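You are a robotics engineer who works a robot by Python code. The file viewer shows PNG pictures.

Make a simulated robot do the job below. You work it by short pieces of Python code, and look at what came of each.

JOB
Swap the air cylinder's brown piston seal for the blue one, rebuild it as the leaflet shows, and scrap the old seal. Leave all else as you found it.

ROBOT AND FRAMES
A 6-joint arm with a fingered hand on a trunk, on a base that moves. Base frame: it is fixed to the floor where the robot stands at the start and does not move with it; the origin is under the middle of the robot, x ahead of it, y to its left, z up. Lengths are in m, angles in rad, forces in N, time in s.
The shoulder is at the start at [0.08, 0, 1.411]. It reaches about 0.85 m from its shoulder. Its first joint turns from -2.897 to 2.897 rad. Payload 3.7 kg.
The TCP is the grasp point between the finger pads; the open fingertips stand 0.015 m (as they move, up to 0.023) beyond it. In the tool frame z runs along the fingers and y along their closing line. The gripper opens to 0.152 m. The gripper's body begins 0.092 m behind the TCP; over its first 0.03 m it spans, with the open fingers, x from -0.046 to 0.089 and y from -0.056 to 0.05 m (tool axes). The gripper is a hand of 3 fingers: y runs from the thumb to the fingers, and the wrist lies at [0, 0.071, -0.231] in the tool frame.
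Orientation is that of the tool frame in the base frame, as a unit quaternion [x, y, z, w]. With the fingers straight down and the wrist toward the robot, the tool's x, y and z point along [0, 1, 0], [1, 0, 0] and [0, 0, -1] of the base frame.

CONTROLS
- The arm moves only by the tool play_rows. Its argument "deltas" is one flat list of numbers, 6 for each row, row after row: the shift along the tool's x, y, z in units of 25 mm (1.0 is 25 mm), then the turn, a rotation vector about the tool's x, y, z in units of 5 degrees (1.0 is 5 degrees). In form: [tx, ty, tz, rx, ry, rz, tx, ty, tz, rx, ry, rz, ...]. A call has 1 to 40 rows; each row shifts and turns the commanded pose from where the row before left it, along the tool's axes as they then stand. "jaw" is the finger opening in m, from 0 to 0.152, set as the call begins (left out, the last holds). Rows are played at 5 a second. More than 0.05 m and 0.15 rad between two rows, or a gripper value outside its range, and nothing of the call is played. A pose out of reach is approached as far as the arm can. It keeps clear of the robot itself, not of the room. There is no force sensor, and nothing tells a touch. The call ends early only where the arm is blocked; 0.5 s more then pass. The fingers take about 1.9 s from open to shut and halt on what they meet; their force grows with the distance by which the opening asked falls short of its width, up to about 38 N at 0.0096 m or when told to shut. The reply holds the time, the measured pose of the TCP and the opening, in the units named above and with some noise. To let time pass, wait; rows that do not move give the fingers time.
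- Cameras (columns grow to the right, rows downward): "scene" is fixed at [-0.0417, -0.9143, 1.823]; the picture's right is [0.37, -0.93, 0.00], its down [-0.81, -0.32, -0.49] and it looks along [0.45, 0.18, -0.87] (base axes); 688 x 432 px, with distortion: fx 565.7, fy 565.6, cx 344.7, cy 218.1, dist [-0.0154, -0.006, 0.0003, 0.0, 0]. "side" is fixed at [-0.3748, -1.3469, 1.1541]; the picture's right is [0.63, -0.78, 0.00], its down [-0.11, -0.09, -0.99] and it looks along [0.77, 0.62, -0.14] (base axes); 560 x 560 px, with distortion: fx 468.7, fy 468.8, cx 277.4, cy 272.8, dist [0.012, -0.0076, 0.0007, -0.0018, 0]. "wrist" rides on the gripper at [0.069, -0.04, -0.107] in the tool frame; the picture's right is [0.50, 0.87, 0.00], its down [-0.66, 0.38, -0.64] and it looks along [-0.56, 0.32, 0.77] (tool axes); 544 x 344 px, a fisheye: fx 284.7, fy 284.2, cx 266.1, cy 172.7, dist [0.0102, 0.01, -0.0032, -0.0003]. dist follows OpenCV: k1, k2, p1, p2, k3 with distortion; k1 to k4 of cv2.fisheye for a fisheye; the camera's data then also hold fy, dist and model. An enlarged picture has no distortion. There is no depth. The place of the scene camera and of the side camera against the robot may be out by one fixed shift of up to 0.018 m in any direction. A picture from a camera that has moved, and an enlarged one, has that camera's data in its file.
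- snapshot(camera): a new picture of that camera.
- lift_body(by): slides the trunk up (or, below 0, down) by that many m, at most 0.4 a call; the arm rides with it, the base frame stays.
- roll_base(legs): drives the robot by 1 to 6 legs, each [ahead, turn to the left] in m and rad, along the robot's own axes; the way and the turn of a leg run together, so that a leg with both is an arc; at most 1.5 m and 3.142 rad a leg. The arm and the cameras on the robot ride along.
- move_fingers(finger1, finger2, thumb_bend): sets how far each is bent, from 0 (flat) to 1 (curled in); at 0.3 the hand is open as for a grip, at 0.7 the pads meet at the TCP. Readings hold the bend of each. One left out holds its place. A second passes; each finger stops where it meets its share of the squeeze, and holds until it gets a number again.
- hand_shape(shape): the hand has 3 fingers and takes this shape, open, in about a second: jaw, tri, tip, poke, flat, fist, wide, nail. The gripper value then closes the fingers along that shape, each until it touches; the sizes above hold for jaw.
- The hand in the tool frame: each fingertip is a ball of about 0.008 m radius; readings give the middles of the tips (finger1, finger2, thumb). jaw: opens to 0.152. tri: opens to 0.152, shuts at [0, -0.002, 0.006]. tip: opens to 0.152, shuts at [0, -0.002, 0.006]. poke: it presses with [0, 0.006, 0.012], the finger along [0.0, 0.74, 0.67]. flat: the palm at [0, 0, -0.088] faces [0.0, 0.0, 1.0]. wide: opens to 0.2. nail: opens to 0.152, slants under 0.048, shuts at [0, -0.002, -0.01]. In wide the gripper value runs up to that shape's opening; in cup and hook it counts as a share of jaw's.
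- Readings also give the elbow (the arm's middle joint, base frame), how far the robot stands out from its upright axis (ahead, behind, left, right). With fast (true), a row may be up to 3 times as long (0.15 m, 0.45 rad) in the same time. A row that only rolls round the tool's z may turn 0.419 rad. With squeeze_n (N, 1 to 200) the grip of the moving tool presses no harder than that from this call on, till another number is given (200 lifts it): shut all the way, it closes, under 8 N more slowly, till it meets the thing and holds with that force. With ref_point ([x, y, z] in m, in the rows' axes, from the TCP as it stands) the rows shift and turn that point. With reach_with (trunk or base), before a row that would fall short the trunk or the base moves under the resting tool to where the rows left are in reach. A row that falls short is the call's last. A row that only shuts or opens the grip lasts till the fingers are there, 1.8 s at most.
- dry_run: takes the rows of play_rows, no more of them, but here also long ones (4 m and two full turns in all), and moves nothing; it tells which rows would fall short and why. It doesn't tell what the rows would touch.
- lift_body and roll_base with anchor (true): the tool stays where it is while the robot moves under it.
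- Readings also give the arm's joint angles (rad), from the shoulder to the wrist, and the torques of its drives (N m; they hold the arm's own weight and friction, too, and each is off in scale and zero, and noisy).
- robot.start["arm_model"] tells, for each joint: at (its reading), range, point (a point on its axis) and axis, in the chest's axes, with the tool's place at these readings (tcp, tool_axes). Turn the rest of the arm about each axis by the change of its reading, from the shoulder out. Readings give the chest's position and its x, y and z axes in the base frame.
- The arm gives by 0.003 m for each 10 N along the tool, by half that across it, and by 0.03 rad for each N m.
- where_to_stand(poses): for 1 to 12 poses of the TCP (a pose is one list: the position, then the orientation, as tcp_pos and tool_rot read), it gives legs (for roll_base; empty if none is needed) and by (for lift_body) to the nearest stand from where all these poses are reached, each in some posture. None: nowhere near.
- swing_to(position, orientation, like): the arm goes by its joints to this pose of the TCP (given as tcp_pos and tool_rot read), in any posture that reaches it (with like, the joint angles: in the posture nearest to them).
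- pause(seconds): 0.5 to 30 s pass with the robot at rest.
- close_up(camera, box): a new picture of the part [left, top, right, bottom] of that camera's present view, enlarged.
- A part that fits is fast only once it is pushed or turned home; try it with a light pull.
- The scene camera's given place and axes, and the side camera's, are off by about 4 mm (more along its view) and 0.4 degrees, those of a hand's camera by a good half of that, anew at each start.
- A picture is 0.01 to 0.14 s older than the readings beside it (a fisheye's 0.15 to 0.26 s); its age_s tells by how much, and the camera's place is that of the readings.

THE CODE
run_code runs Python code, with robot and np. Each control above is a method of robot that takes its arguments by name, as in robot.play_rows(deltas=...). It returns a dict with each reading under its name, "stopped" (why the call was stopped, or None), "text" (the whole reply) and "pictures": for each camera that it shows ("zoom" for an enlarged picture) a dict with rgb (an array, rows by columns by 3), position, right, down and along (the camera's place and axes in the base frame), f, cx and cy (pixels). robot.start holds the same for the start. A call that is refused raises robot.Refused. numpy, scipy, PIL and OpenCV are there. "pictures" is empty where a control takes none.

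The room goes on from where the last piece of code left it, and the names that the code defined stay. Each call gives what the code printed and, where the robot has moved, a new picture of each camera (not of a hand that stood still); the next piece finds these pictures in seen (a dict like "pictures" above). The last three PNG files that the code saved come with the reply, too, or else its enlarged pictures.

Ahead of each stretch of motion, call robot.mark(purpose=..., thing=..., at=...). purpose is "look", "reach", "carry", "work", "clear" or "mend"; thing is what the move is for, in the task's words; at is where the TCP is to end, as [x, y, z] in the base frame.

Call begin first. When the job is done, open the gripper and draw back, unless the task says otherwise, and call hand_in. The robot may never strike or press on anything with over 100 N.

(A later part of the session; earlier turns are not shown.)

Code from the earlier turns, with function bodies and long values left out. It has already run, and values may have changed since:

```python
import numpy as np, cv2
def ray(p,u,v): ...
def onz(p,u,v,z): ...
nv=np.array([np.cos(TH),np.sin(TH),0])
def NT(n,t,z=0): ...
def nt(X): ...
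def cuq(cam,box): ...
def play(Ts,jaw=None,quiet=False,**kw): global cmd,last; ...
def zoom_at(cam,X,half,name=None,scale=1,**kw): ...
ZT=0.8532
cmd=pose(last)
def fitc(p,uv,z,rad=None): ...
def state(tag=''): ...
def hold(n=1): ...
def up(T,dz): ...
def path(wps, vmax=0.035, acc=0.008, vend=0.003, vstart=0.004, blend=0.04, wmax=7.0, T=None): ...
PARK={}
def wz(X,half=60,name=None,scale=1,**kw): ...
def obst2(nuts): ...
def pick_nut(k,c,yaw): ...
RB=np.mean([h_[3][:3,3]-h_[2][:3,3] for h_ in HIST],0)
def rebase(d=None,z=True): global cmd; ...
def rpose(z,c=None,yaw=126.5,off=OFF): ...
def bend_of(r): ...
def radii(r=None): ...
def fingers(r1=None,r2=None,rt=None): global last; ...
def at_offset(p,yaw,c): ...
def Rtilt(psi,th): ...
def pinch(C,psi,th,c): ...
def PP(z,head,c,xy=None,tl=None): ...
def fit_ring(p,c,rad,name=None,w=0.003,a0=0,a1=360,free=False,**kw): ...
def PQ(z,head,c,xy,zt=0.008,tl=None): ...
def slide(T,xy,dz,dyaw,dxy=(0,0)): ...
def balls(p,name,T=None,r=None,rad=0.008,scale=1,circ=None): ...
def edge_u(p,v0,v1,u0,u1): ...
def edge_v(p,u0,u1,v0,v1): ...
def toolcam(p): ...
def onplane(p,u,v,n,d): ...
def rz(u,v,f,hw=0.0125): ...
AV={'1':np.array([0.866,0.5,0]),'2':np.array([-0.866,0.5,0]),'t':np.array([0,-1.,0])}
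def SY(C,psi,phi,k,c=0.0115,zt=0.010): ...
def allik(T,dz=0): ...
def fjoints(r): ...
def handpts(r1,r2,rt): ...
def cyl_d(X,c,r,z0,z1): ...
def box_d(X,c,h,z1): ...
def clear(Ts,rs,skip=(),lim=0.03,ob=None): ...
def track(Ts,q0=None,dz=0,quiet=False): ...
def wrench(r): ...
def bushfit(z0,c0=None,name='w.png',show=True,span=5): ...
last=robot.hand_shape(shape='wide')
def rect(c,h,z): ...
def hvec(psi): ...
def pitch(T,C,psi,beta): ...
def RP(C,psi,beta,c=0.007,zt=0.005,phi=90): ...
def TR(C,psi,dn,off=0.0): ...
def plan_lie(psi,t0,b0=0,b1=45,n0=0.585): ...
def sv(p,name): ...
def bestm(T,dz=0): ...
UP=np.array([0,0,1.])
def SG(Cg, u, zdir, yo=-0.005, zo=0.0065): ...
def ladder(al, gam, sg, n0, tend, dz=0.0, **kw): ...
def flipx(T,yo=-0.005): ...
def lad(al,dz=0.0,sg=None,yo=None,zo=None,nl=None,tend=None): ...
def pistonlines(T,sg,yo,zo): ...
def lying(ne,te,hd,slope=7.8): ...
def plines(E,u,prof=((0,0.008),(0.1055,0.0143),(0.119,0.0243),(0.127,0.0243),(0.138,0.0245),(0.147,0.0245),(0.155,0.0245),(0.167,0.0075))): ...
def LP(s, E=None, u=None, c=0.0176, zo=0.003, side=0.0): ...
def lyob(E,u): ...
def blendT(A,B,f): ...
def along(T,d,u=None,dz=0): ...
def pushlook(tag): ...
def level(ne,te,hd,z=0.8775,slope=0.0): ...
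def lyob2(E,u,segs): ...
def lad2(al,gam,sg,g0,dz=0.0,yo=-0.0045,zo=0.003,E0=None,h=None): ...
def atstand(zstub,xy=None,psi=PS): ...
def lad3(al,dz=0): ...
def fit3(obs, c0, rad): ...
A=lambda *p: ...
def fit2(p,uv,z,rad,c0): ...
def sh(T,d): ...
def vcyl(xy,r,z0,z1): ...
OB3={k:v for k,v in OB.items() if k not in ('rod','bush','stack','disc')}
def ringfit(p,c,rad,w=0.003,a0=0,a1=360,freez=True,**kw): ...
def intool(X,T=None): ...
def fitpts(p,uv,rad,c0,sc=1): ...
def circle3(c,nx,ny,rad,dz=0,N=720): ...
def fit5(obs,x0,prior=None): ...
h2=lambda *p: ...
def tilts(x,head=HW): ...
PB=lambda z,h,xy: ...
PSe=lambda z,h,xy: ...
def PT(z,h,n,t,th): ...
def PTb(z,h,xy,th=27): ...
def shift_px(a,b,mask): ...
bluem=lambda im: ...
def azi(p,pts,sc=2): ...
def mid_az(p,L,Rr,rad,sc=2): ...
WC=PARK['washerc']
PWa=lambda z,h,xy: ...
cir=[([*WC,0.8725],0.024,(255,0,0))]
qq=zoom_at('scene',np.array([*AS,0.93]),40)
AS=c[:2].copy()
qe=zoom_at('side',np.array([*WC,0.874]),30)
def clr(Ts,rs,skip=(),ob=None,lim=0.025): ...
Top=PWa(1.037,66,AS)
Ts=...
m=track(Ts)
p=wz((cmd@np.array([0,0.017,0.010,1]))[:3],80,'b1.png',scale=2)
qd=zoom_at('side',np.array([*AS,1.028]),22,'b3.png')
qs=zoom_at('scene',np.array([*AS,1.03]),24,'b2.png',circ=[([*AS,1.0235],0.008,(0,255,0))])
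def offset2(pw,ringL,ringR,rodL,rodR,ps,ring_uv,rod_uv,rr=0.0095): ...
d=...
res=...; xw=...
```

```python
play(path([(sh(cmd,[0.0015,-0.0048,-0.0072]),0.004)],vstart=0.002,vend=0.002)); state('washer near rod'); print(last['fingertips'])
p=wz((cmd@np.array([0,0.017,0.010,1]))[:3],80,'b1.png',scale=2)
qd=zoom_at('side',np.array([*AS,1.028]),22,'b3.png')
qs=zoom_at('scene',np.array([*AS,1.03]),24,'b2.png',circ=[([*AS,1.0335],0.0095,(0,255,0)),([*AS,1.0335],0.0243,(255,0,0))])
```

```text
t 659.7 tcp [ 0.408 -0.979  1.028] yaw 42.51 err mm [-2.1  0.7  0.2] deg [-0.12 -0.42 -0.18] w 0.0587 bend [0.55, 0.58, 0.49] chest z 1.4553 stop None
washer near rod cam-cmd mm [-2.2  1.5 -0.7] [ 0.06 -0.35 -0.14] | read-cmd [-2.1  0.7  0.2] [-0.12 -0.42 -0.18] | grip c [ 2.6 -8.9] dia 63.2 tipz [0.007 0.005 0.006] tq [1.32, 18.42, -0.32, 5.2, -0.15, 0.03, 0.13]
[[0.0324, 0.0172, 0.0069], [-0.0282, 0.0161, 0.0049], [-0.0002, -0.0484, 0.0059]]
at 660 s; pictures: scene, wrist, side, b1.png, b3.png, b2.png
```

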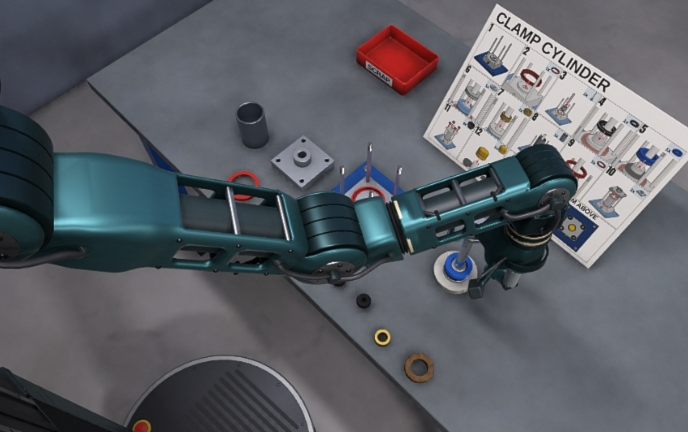

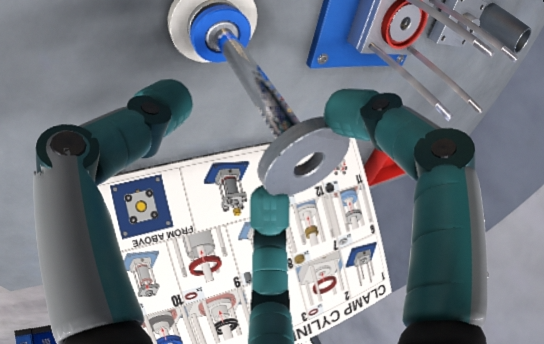

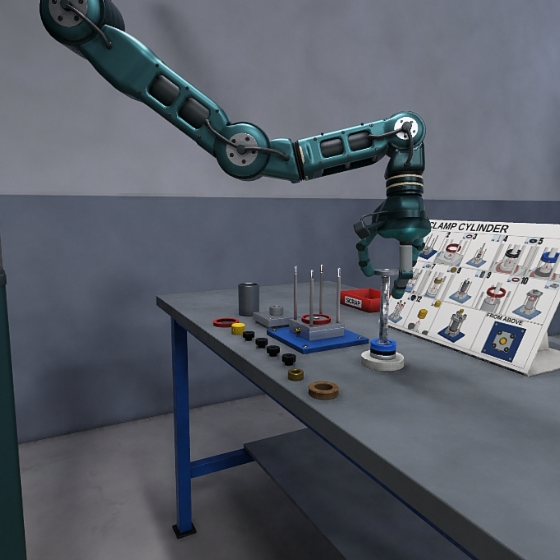

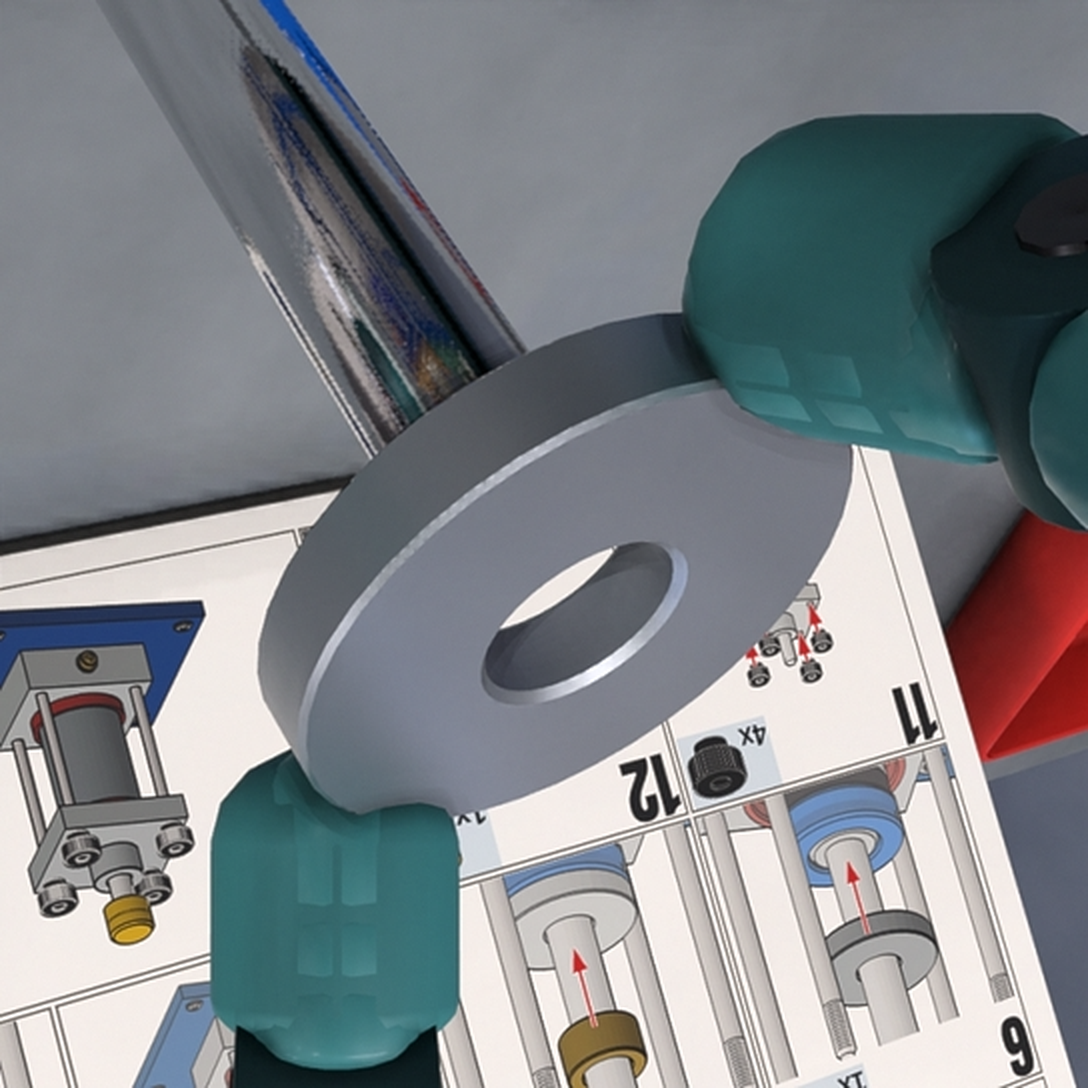

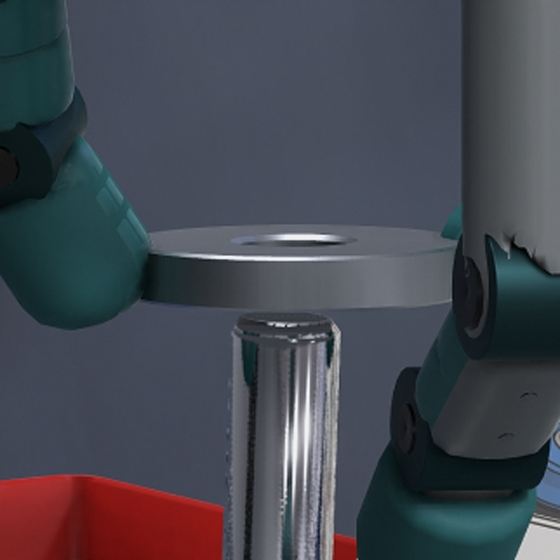

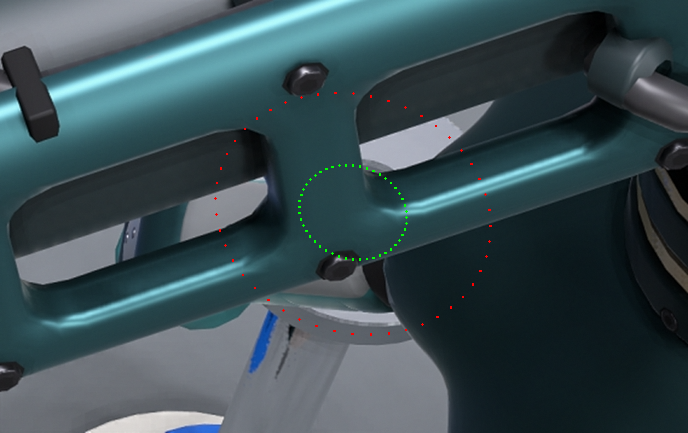

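```python
d=offset2(p,[(483,660),(484,680),(492,694)],[(680,552),(688,570),(668,544)],[(245,240),(368,455)],[(400,180),(527,348)],qd,(295,240),(287,323))
ct,r2,e2,n2=fit_ring(qq,[*AS,1.0235],0.0068,w=0.0015); print('rod top vs AS',np.round((ct[:2]-AS)*1000,1))
for z in (1.0335,1.035): print('scene: hole far edge',np.round((onz(qs,368,160,z)[:2]-AS)*1000,1),'near rim',np.round((onz(qs,360,326,z)[:2]-AS)*1000,1),np.round((onz(qs,300,313,z)[:2]-AS)*1000,1))
```

```text
wrist az 11.0 left -0.32 (D rod 0.1211 ring 0.1288) | side az 25.8 left -0.72 | offset [ 1.6 -0. ] cond 7.7
rod top vs AS [-0.2 -1.6]
scene: hole far edge [11.2  0.3] near rim [-21.5  -7.1] [-22.9   3.4]
scene: hole far edge [10.3  0.3] near rim [-22.3  -7. ] [-23.7   3.5]
at 660 s; pictures: none, as the robot has not moved
```

```python
play(path([(sh(cmd,[-0.0012,0.0002,-0.003]),0.003),(sh(cmd,[-0.0012,0.0002,-0.016]),0.004)],vstart=0.002,vend=0.004,blend=0.002)); state('washer threaded'); print(last['fingertips'])
p=wz((cmd@np.array([0,0.017,0.010,1]))[:3],80,'b1.png',scale=2)
qd=zoom_at('side',np.array([*AS,1.02]),22,'b3.png')
```

```text
t 661.0 tcp [ 0.408 -0.977  1.012] yaw 42.51 err mm [-1.1  2.   0.1] deg [-0.12 -0.42 -0.18] w 0.0587 bend [0.55, 0.58, 0.49] chest z 1.4553 stop None
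washer threaded cam-cmd mm [-1.3  1.3 -0.3] [ 0.03 -0.35 -0.2 ] | read-cmd [-1.1  2.   0.1] [-0.12 -0.42 -0.18] | grip c [ 2.6 -8.9] dia 63.2 tipz [0.007 0.005 0.006] tq [0.56, 19.59, 0.28, 4.84, -0.13, -0.01, 0.16]
[[0.0324, 0.0172, 0.0069], [-0.0282, 0.0161, 0.0049], [-0.0002, -0.0484, 0.0059]]
at 661 s; pictures: scene, wrist, side, b1.png, b3.png
```

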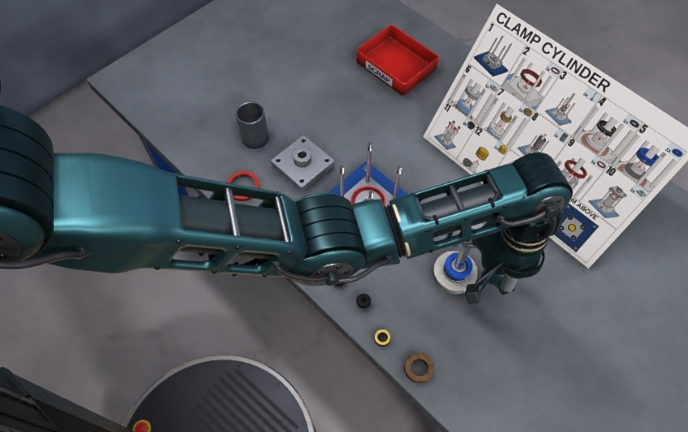

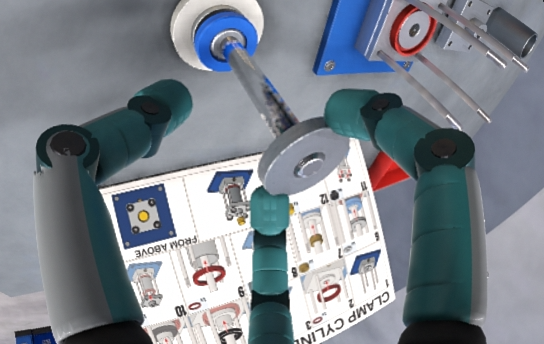

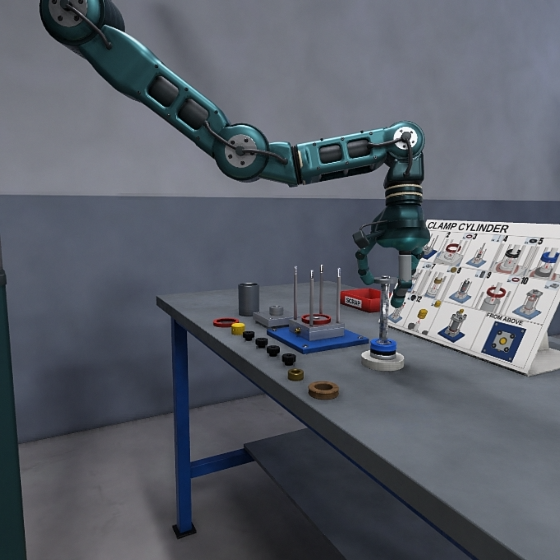

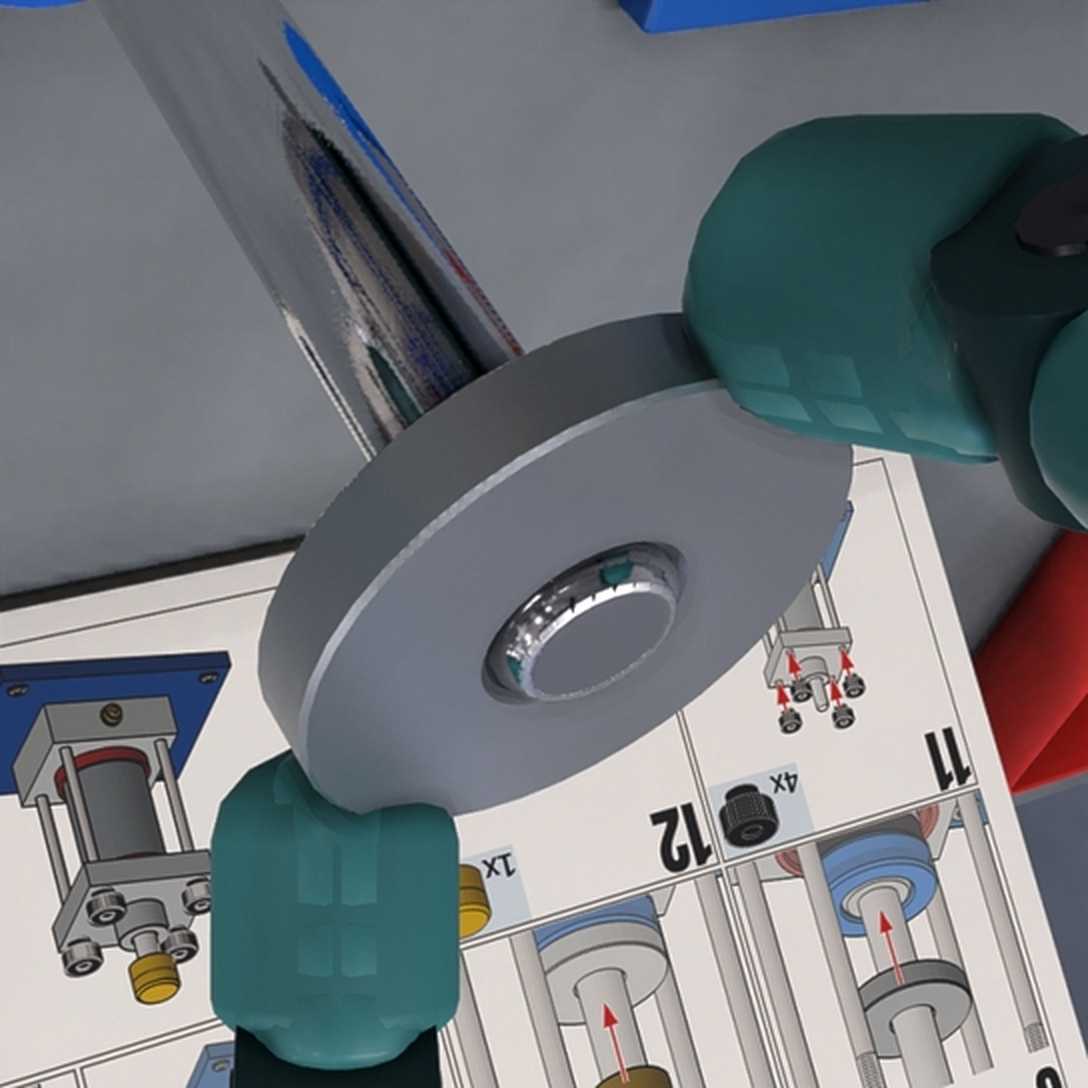

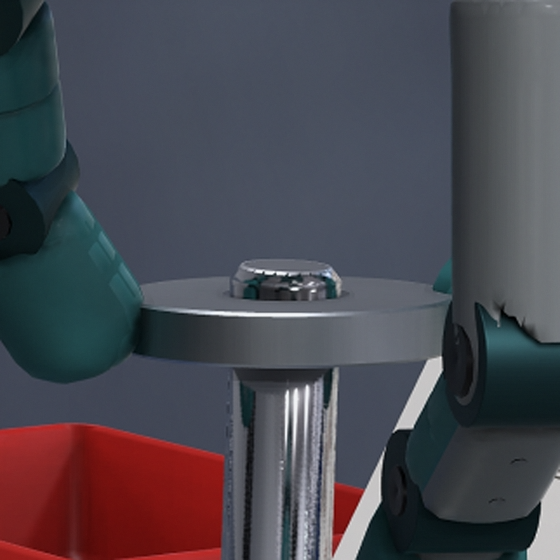

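```python
W0=cmd.copy(); AWc=(cmd@np.array([0.0021,0.020,0.003,1]))[:2]; print(np.round((AWc-AS)*1000,1))
Ts=path([(slide(W0,AWc,-0.03,-7),0.012),(slide(W0,AWc,-0.085,-20),0.012),(slide(W0,AWc,-0.105,-23),0.010),(slide(W0,AWc,-0.1135,-23),0.004)],vmax=0.014,acc=0.003,vstart=0.004,vend=0.002,blend=0.01); m=track(Ts); d=clr(Ts,(0.034,0.034,0.048),skip=('seal','washer','bush')); assert m>0.05 and d>0.002
play(Ts); state('washer down'); print(last['fingertips'])
p=wz((cmd@np.array([0,0.017,0.012,1]))[:3],85,'b1.png',scale=2)
qd=zoom_at('side',np.array([*AS,0.892]),24,'b3.png',circ=[([*AS,0.9046],0.024),([*AS,0.8686],0.04,(0,255,0))])
```

```text
[-0.3 -2.3]
rows 13 min margin 0.31 @0 max jump 0.06 min |q6| 1.40 end q [ 0.605  0.762  0.     0.567 -0.221 -1.399 -1.236]
low 7.4@12(f1.2)  rod 8.6@11(f1.2)  table 10.0@12(ft.2)  disc 12.4@12(ft.2)
t 664.1 tcp [ 0.405 -0.976  0.898] yaw 19.32 err mm [ 0.4 -2.4 -0.1] deg [ 0.14 -0.11 -0.13] w 0.0625 bend [0.52, 0.59, 0.49] chest z 1.4545 stop None
washer down cam-cmd mm [-1.3  0.8 -0. ] [ 0.14 -0.08 -0.03] | read-cmd [ 0.4 -2.4 -0.1] [ 0.14 -0.11 -0.13] | grip c [ 8.7 -8.8] dia 65.2 tipz [0.009 0.006 0.006] tq [0.61, 16.68, 0.04, 4.39, -0.08, -0.57, -0.06]
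[[0.0361, 0.0212, 0.0089], [-0.0249, 0.014, 0.0057], [-0.0002, -0.0484, 0.0059]]
at 664 s; pictures: scene, wrist, side, b1.png, b3.png
```

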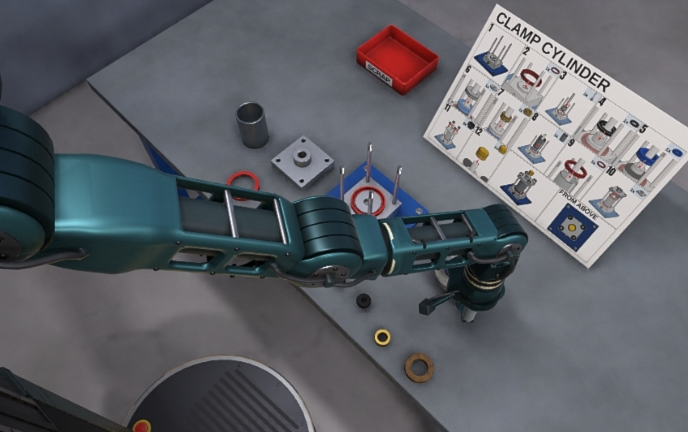

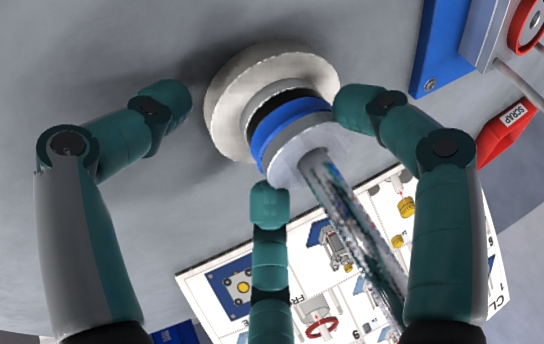

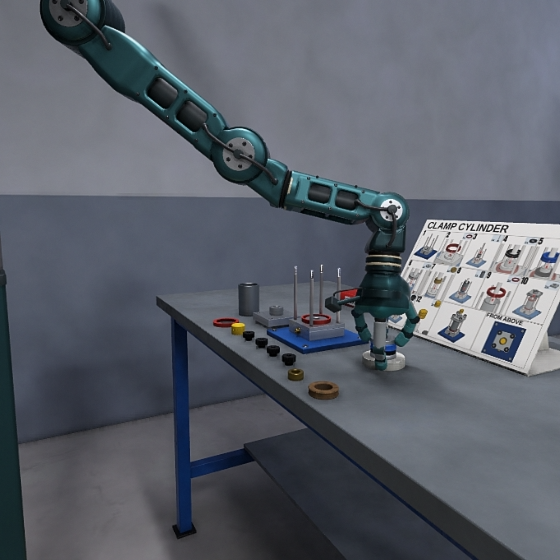

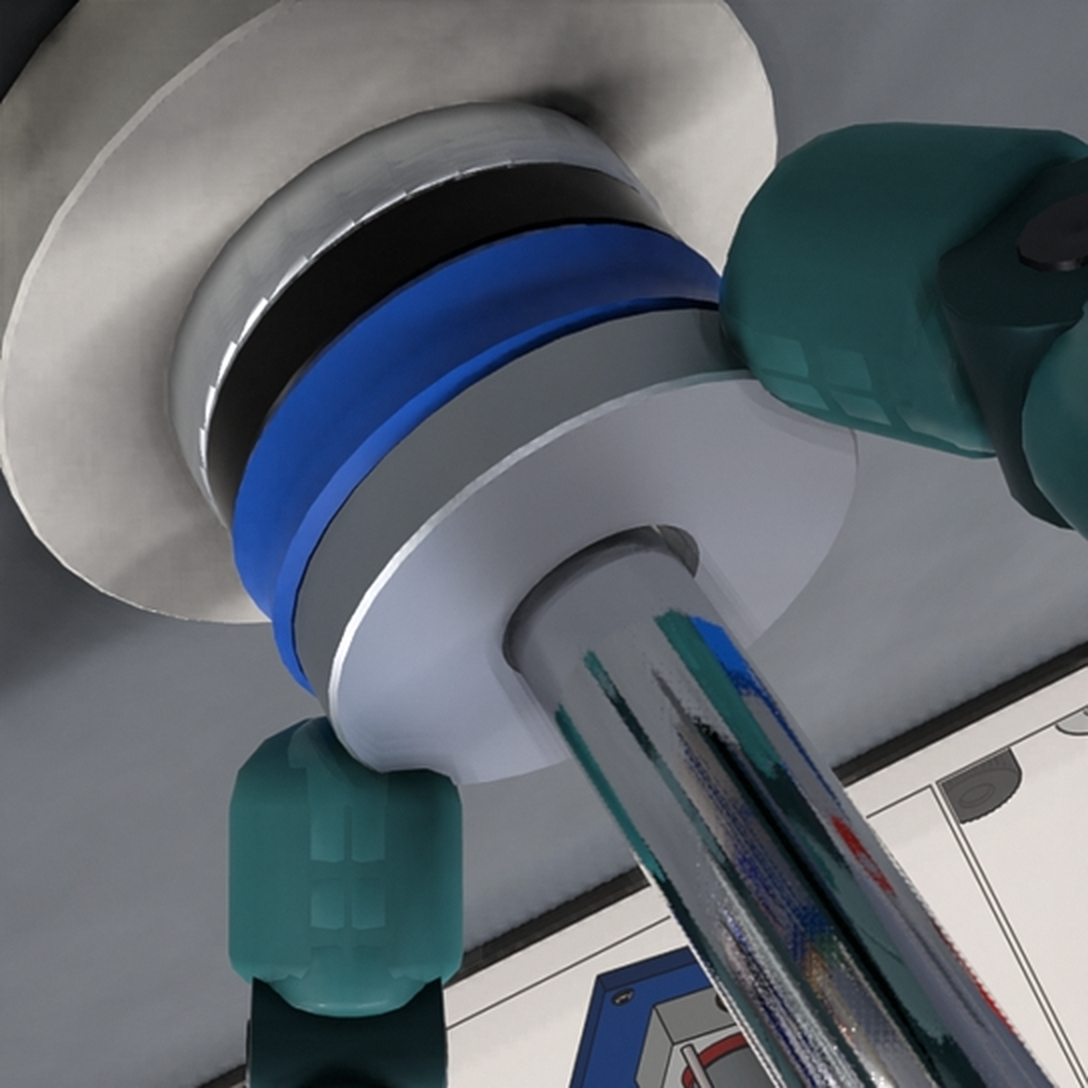

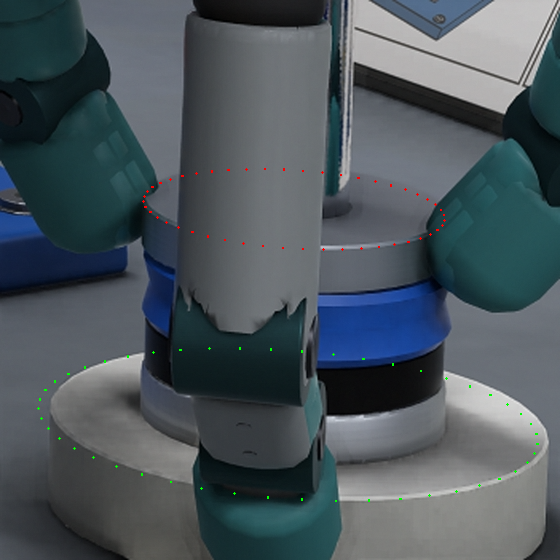

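```python
BC=PARK['bushc']; OB3['washer']=vcyl(AS,0.0245,0.8965,0.9046)
PBu=lambda z,h,xy: PQ(z,h,0.0120,xy,zt=0.0065)
Pk=PBu(0.8625,22,BC)
Ts=path([sh(cmd,0.020*UP-0.003*hvec(19.5)),PBu(0.932,36,NT(0.70,-0.715)[:2]),PBu(0.918,24,BC+0.004*nv[:2]),(up(Pk,0.016),0.014)],vmax=0.03,wmax=6,acc=0.006,blend=[0.01,0.04,0.015],vend=0.004); m=track(Ts); d=clr(Ts[1:],(0.051,0.051,0.051)); d2=clr([Pk],(0.051,0.051,0.051))
assert m>0.05 and d>0.004
robot.mark(purpose='reach',thing='brass bush',at=list(Pk[:3,3]))
play(hold(2)+Ts,jaw=0.086); state('above bush')
cir=[([*BC,ZT+0.0134],0.0138,(255,0,0))]
p=wz(np.array([*BC,0.862]),60,'b1.png',circ=cir,scale=2)
qq=zoom_at('scene',np.array([*AS,0.93]),40); c,r_,e,n_=fit_ring(qq,[*AS,0.8686],0.04); print('stand',c,e,n_); AS=c[:2].copy()
qd=zoom_at('side',np.array([*AS,0.888]),20,'b3.png',circ=[([*AS,0.9046],0.024),([*AS,0.8686],0.04,(0,255,0))])
qe=zoom_at('side',np.array([*BC,0.872]),30); balls(qe,'b2.png',circ=cir)
```

```text
rows 13 min margin 0.08 @8 max jump 0.19 min |q6| 1.46 end q [ 0.818  0.084  0.     1.617 -0.21  -1.794 -1.166]
table 9.3@10(ft.2)  rod 15.0@0(palm)  washer 16.6@0(f1.2)  nutR 19.4@11(f1.2)  seal 22.0@0(f1.2)  pseal 22.5@11(f2.2)  disc 24.7@0(ft.2)
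table 7.9@0(f1.2)  pseal 13.9@0(f2.2)  nutR 15.3@0(f1.2)  pbush 23.5@0(f1.2)
t 668.4 tcp [ 0.241 -0.876  0.877] yaw -1.49 err mm [-0.4  2.  -1.9] deg [-0.06 -0.56 -0.01] w 0.0865 bend [0.47, 0.47, 0.47] chest z 1.4556 stop None
above bush cam-cmd mm [-2.3  3.2 -1.9] [ 0.12 -0.5   0.05] | read-cmd [-0.4  2.  -1.9] [-0.06 -0.56 -0.01] | grip c [0.4 0.7] dia 86.6 tipz [0.006 0.007 0.006] tq [0.64, 8.2, -0.02, 4.8, -0.15, -0.05, 0.23]
stand [ 0.423 -0.964  0.869] 6.572714245417499e-05 67
at 668 s; pictures: scene, wrist, side, b1.png, b3.png, b2.png
```

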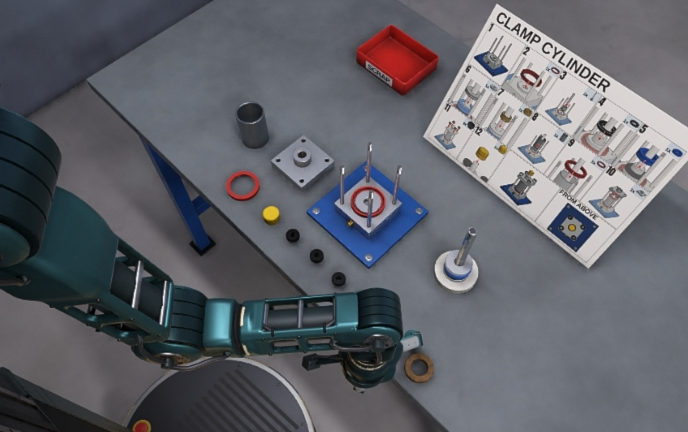

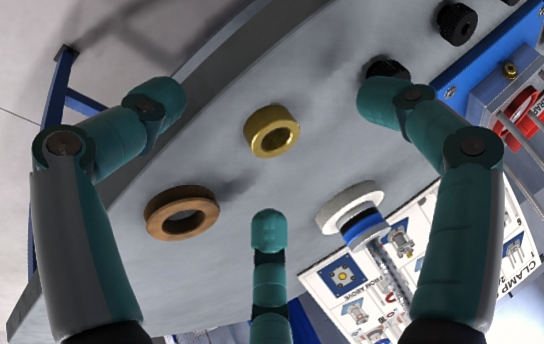

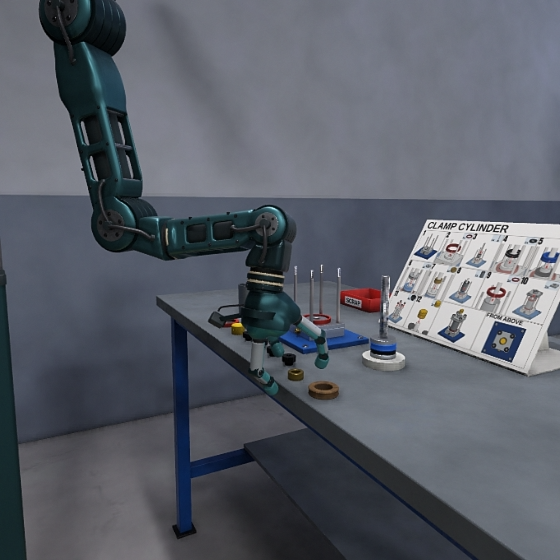

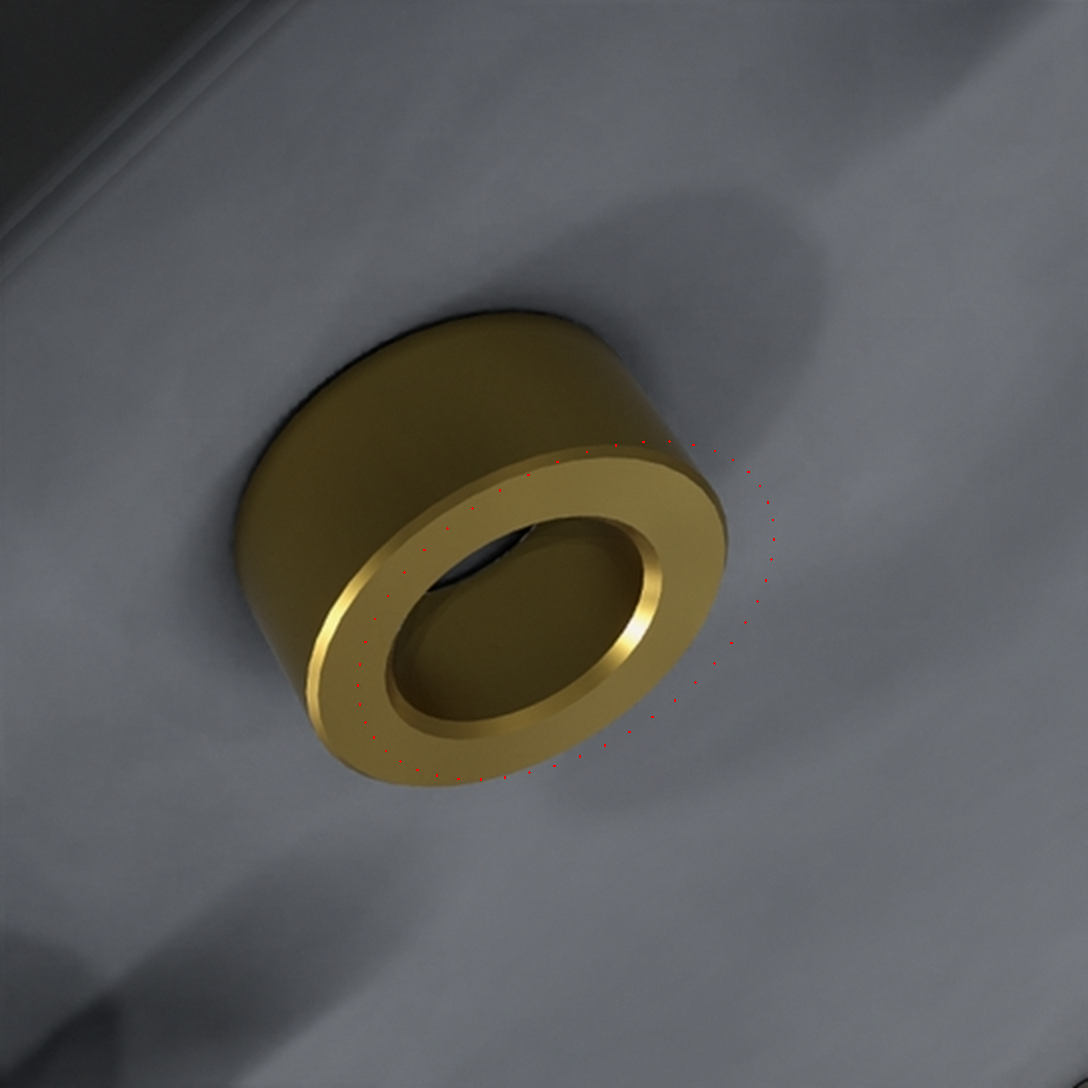

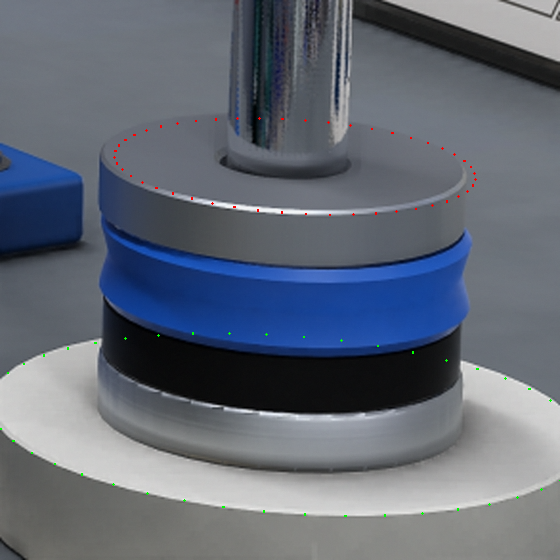

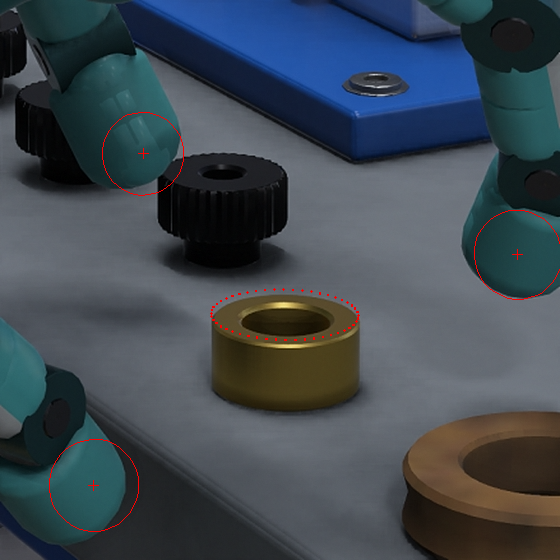

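```python
import inspect
from PIL import Image
for cam in ['scene','side','wrist']:
    s_=robot.snapshot(camera=cam)['pictures'][cam]
    Image.fromarray(s_['rgb']).resize((s_['rgb'].shape[1]*2,s_['rgb'].shape[0]*2),Image.LANCZOS).save(cam+'_now.png')
print(last['text'])
print(OB3.keys())
print(PARK)
```

```text
time_s: 668.4
tcp_pos: [0.2413, -0.8765, 0.8769]
tool_rot: [0.696, 0.678, 0.166, 0.171]
gripper_width: 0.0865
shape: wide
bend: [0.47, 0.47, 0.47]
fingertips: [[0.0451, 0.026, 0.0058], [-0.0441, 0.0262, 0.0066], [-0.0008, -0.0506, 0.0065]]
joint angles: [0.822, 0.077, 0.0, 1.614, -0.201, -1.782, -1.166]
joint torques: [0.64, 8.2, -0.02, 4.8, -0.15, -0.05, 0.23]
elbow: [0.0918, -0.6336, 1.1185]
joints allow a turn about the tool's z of: [0.524, -1.745]
trunk travel left (down, up): [-0.816, 0.024]
robot x, y, heading: [-0.0066, -0.5502, -0.338]
stands out: [0.397, 0.268, 0.304, 0.304]
chest position: [-0.0078, -0.5504, 1.4556]
chest axes: [[0.9438, -0.3306, 0.0001], [0.3306, 0.9438, 0.0001], [-0.0001, 0.0, 1.0]]
dict_keys(['table', 'plate', 'block', 'leaflet', 'studF', 'nutF', 'studR', 'nutR', 'studB', 'nutB', 'studL', 'nutL', 'rod', 'bush', 'washer', 'seal', 'low', 'disc', 'pbush', 'pseal', 'tube', 'ring', 'cap', 'head'])
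{'cap': array([[-0.707, -0.707,  0.   ,  0.403],
       [-0.707,  0.707,  0.   , -0.595],
       [-0.   ,  0.   , -1.   ,  0.867],
       [ 0.   ,  0.   ,  0.   ,  1.   ]]), 'R': array([[-0.966, -0.259,  0.   ,  0.303],
       [-0.259,  0.966,  0.   , -0.824],
       [-0.   ,  0.   , -1.   ,  0.871],
       [ 0.   ,  0.   ,  0.   ,  1.   ]]), 'F': array([[-0.866, -0.5  ,  0.   ,  0.329],
       [-0.5  ,  0.866,  0.   , -0.767],
       [-0.   ,  0.   , -1.   ,  0.871],
       [ 0.   ,  0.   ,  0.   ,  1.   ]]), 'L': array([[-0.819, -0.574,  0.   ,  0.354],
       [-0.574,  0.819,  0.   , -0.709],
       [-0.   ,  0.   , -1.   ,  0.871],
       [ 0.   ,  0.   ,  0.   ,  1.   ]]), 'B': array([[-0.978, -0.208,  0.   ,  0.378],
       [-0.208,  0.978,  0.   , -0.654],
       [-0.   ,  0.   , -1.   ,  0.871],
       [ 0.   ,  0.   ,  0.   ,  1.   ]]), 'head': array([[-0.804, -0.595,  0.   ,  0.538],
       [-0.595,  0.804,  0.   , -0.605],
       [-0.   ,  0.   , -1.   ,  0.893],
       [ 0.   ,  0.   ,  0.   ,  1.   ]]), 'ringc': array([ 0.446, -0.51 ,  0.   ]), 'ring': array([[-0.643, -0.766,  0.   ,  0.45 ],
       [-0.766,  0.643,  0.   , -0.505],
       [-0.   ,  0.   , -1.   ,  0.868],
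       [ 0.   ,  0.   ,  0.   ,  1.   ]]), 'tubec': array([ 0.57 , -0.482,  0.   ]), 'tube': array([[-0.5  , -0.866,  0.   ,  0.57 ],
       [-0.866,  0.5  ,  0.   , -0.476],
       [-0.   ,  0.   , -1.   ,  0.935],
       [ 0.   ,  0.   ,  0.   ,  1.   ]]), 'bushc': array([ 0.255, -0.879]), 'sealc': array([ 0.229, -0.954]), 'washerc': array([ 0.231, -0.955])}
at 668 s; pictures: scene_now.png, side_now.png, wrist_now.png
```

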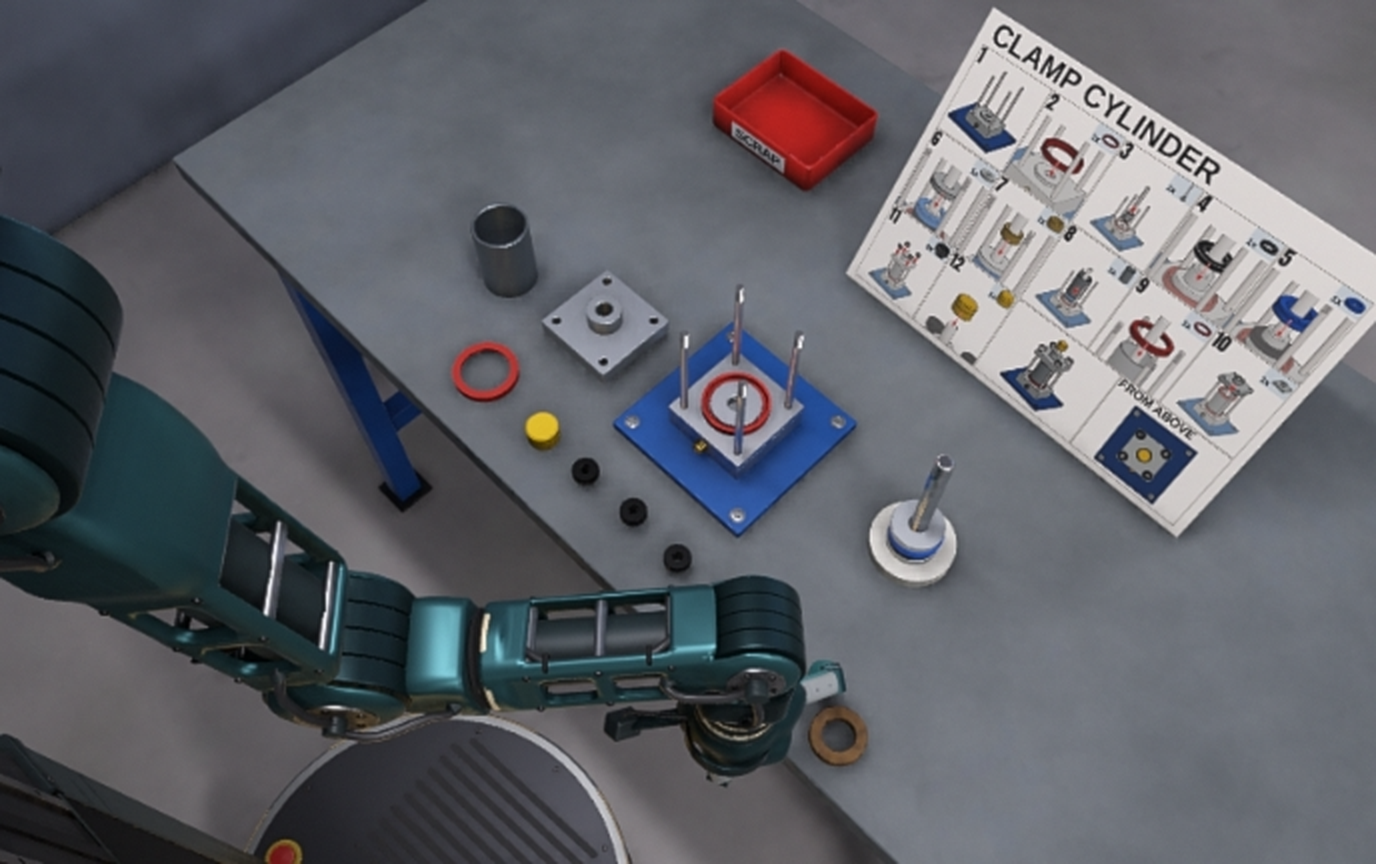

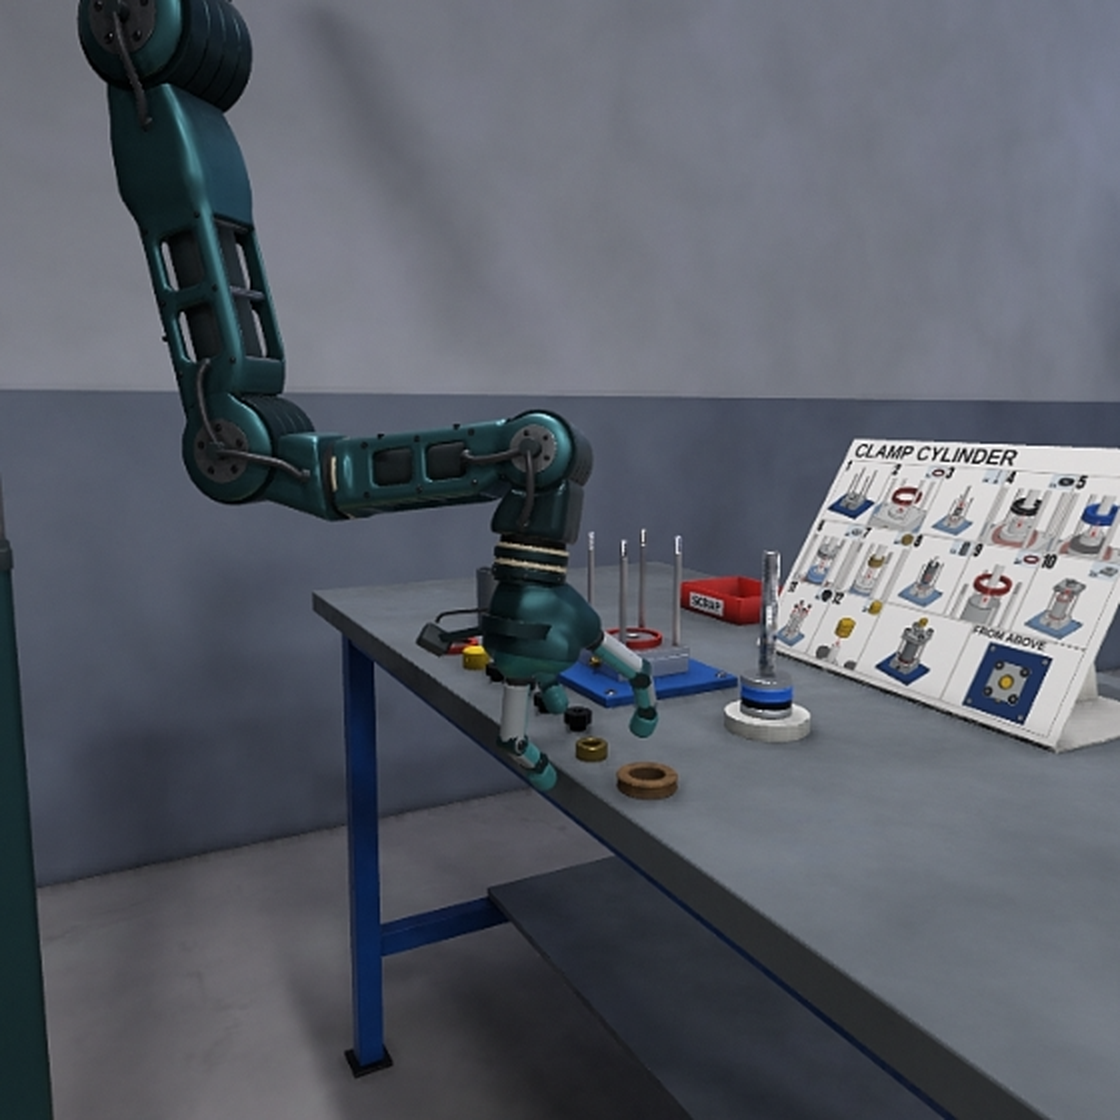

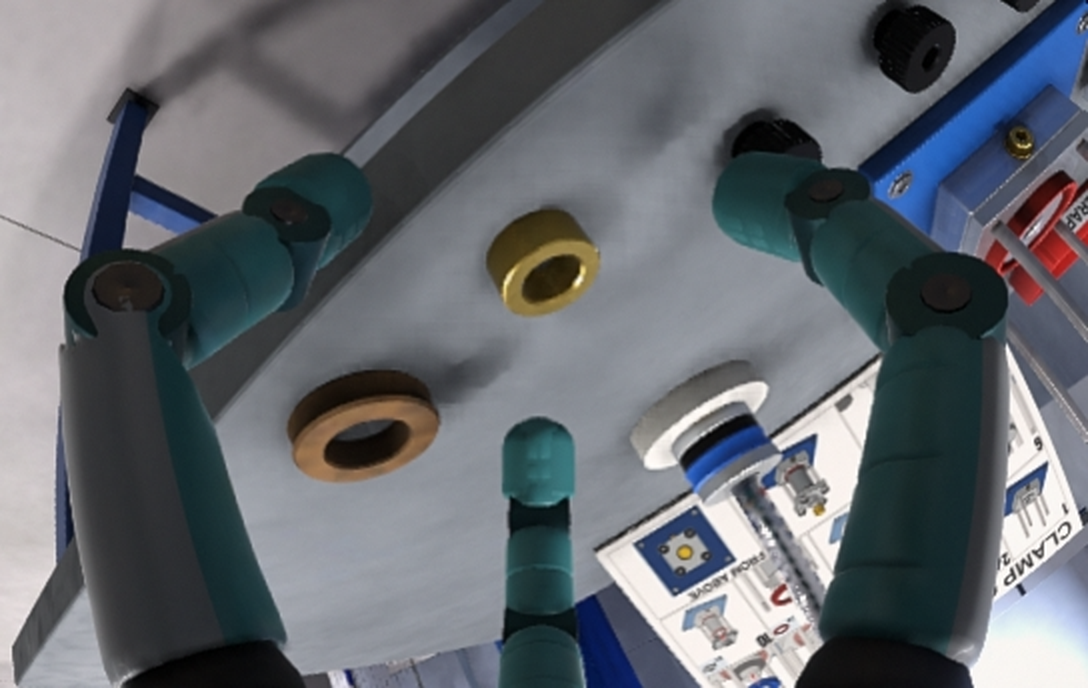

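```python
print(BC,AS,ZT,RB)
p=wz([*BC,0.86],35,'a.png',circ=[([*BC,ZT],0.0138),([*BC,ZT+0.013],0.0138),([*BC,ZT+0.013],0.0085)])
ps=zoom_at('side',[*BC,0.87],45,'b.png',circ=[([*BC,ZT],0.0138),([*BC,ZT+0.013],0.0138),([*BC,ZT+0.013],0.0085)])
balls(ps,'b.png',circ=[([*BC,ZT],0.0138),([*BC,ZT+0.013],0.0138),([*BC,ZT+0.013],0.0085)])
```

```text
[ 0.255 -0.879] [ 0.423 -0.964] 0.8532 [ 0.001 -0.     0.001]
at 668 s; pictures: a.png, b.png
```

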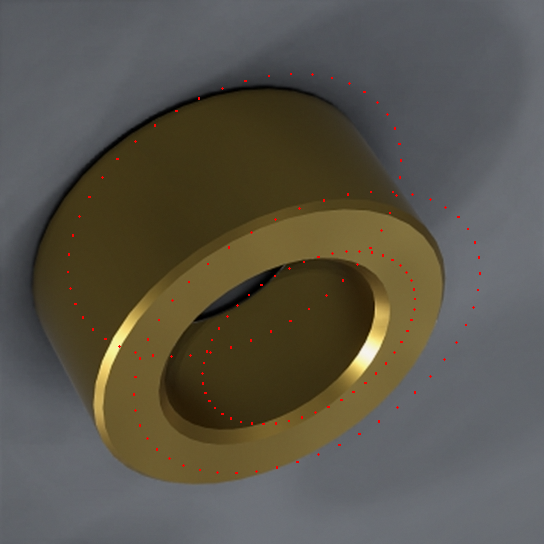

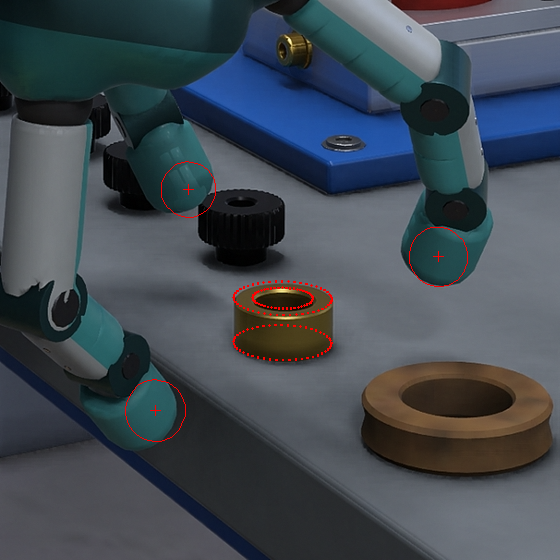

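```python
uv=[(443,275),(420,222),(350,200),(250,225),(150,297),(96,390),(108,450),(180,482),(260,475),(350,422),(420,345)]
for z in (0.8662,0.868,0.8695):
    X=np.array([onz(p,u,v,z)[:2] for u,v in uv]); x,e=fitc(p,uv,z); print(z,x,e,(x[:2]-BC)*1000)
T=state('now')
print(np.round(cmd,4))
Pk=PBu(0.8625,22,BC)
tips=lambda T,r1,r2,rt:[(T@np.r_[AV[k]*r+[0,0,0.0062],1])[:3] for k,r in (('1',r1),('2',r2),('t',rt))]
for x in tips(Pk,0.024,0.024,0.051): print(np.round(x,4),nt(x))
for x in tips(Pk,0.051,0.051,0.051): print(np.round(x,4),nt(x))
clr([Pk],(0.051,0.051,0.051),skip=('pbush',))
clr([Pk],(0.024,0.024,0.051),skip=('pbush',))
```

```text
0.8662 [ 0.253 -0.88   0.014] 0.0002200769451683269 [-2.596 -1.432]
0.868 [ 0.251 -0.879  0.013] 0.00021394995917002266 [-4.521  0.006]
0.8695 [ 0.249 -0.878  0.013] 0.00020902283038896734 [-6.125  1.205]
now cam-cmd mm [-2.3  3.2 -1.9] [ 0.12 -0.5   0.05] | read-cmd [-0.4  2.  -1.9] [-0.06 -0.56 -0.01] | grip c [0.4 0.7] dia 86.6 tipz [0.006 0.007 0.006] tq [0.64, 8.2, -0.02, 4.8, -0.15, -0.05, 0.23]
[[ 0.026  0.891  0.454  0.242]
 [ 1.    -0.023 -0.012 -0.878]
 [ 0.     0.454 -0.891  0.879]
 [ 0.     0.     0.     1.   ]]
[ 0.256 -0.858  0.863] [ 0.577 -0.685  0.863]
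[ 0.255 -0.9    0.863] [ 0.592 -0.724  0.863]
[ 0.199 -0.877  0.834] [ 0.532 -0.725  0.834]
[ 0.268 -0.835  0.869] [ 0.579 -0.659  0.869]
[ 0.266 -0.923  0.869] [ 0.612 -0.741  0.869]
[ 0.199 -0.877  0.834] [ 0.532 -0.725  0.834]
table 7.9@0(f1.2)  pseal 13.9@0(f2.2)  nutR 15.3@0(f1.2)
table -0.8@0(f1.2)  pseal 18.0@0(f2.1)
at 668 s; pictures: none, as the robot has not moved
```

```python
Bk=BC+np.array([-0.0015,-0.002])
Pk=PBu(0.8635,22,Bk)
Ts=path([Pk],vmax=0.008,vend=0.002)
assert track(Ts)>0.02
assert clr(Ts,(0.051,0.051,0.051),skip=('pbush',))>0.003
robot.mark(purpose='reach',thing='brass bush',at=list(Pk[:3,3]))
play(Ts,quiet=True); state('at bush')
cc=[([*Bk,ZT],0.0138),([*Bk,ZT+0.013],0.0138),([*Bk,ZT+0.013],0.0085)]
p=wz([*BC,0.86],35,'a.png',circ=cc)
ps=zoom_at('side',[*BC,0.87],45)
balls(ps,'b.png',circ=cc)
```

```text
rows 3 min margin 0.24 @0 max jump 0.03 min |q6| 1.73 end q [ 0.826  0.092  0.     1.545 -0.208 -1.73  -1.16 ]
table 8.9@2(f1.2)  pseal 12.3@2(f2.2)  nutR 17.0@1(f1.2)
at bush cam-cmd mm [-0.4  1.6 -0.9] [ 0.07 -0.42  0.09] | read-cmd [-1.2 -0.4 -1.5] [-0.06 -0.56 -0.01] | grip c [0.4 0.7] dia 86.6 tipz [0.006 0.007 0.006] tq [1.32, 9.46, 0.06, 4.5, -0.17, 0.0, 0.24]
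at 669 s; pictures: scene, wrist, side, a.png, b.png
```

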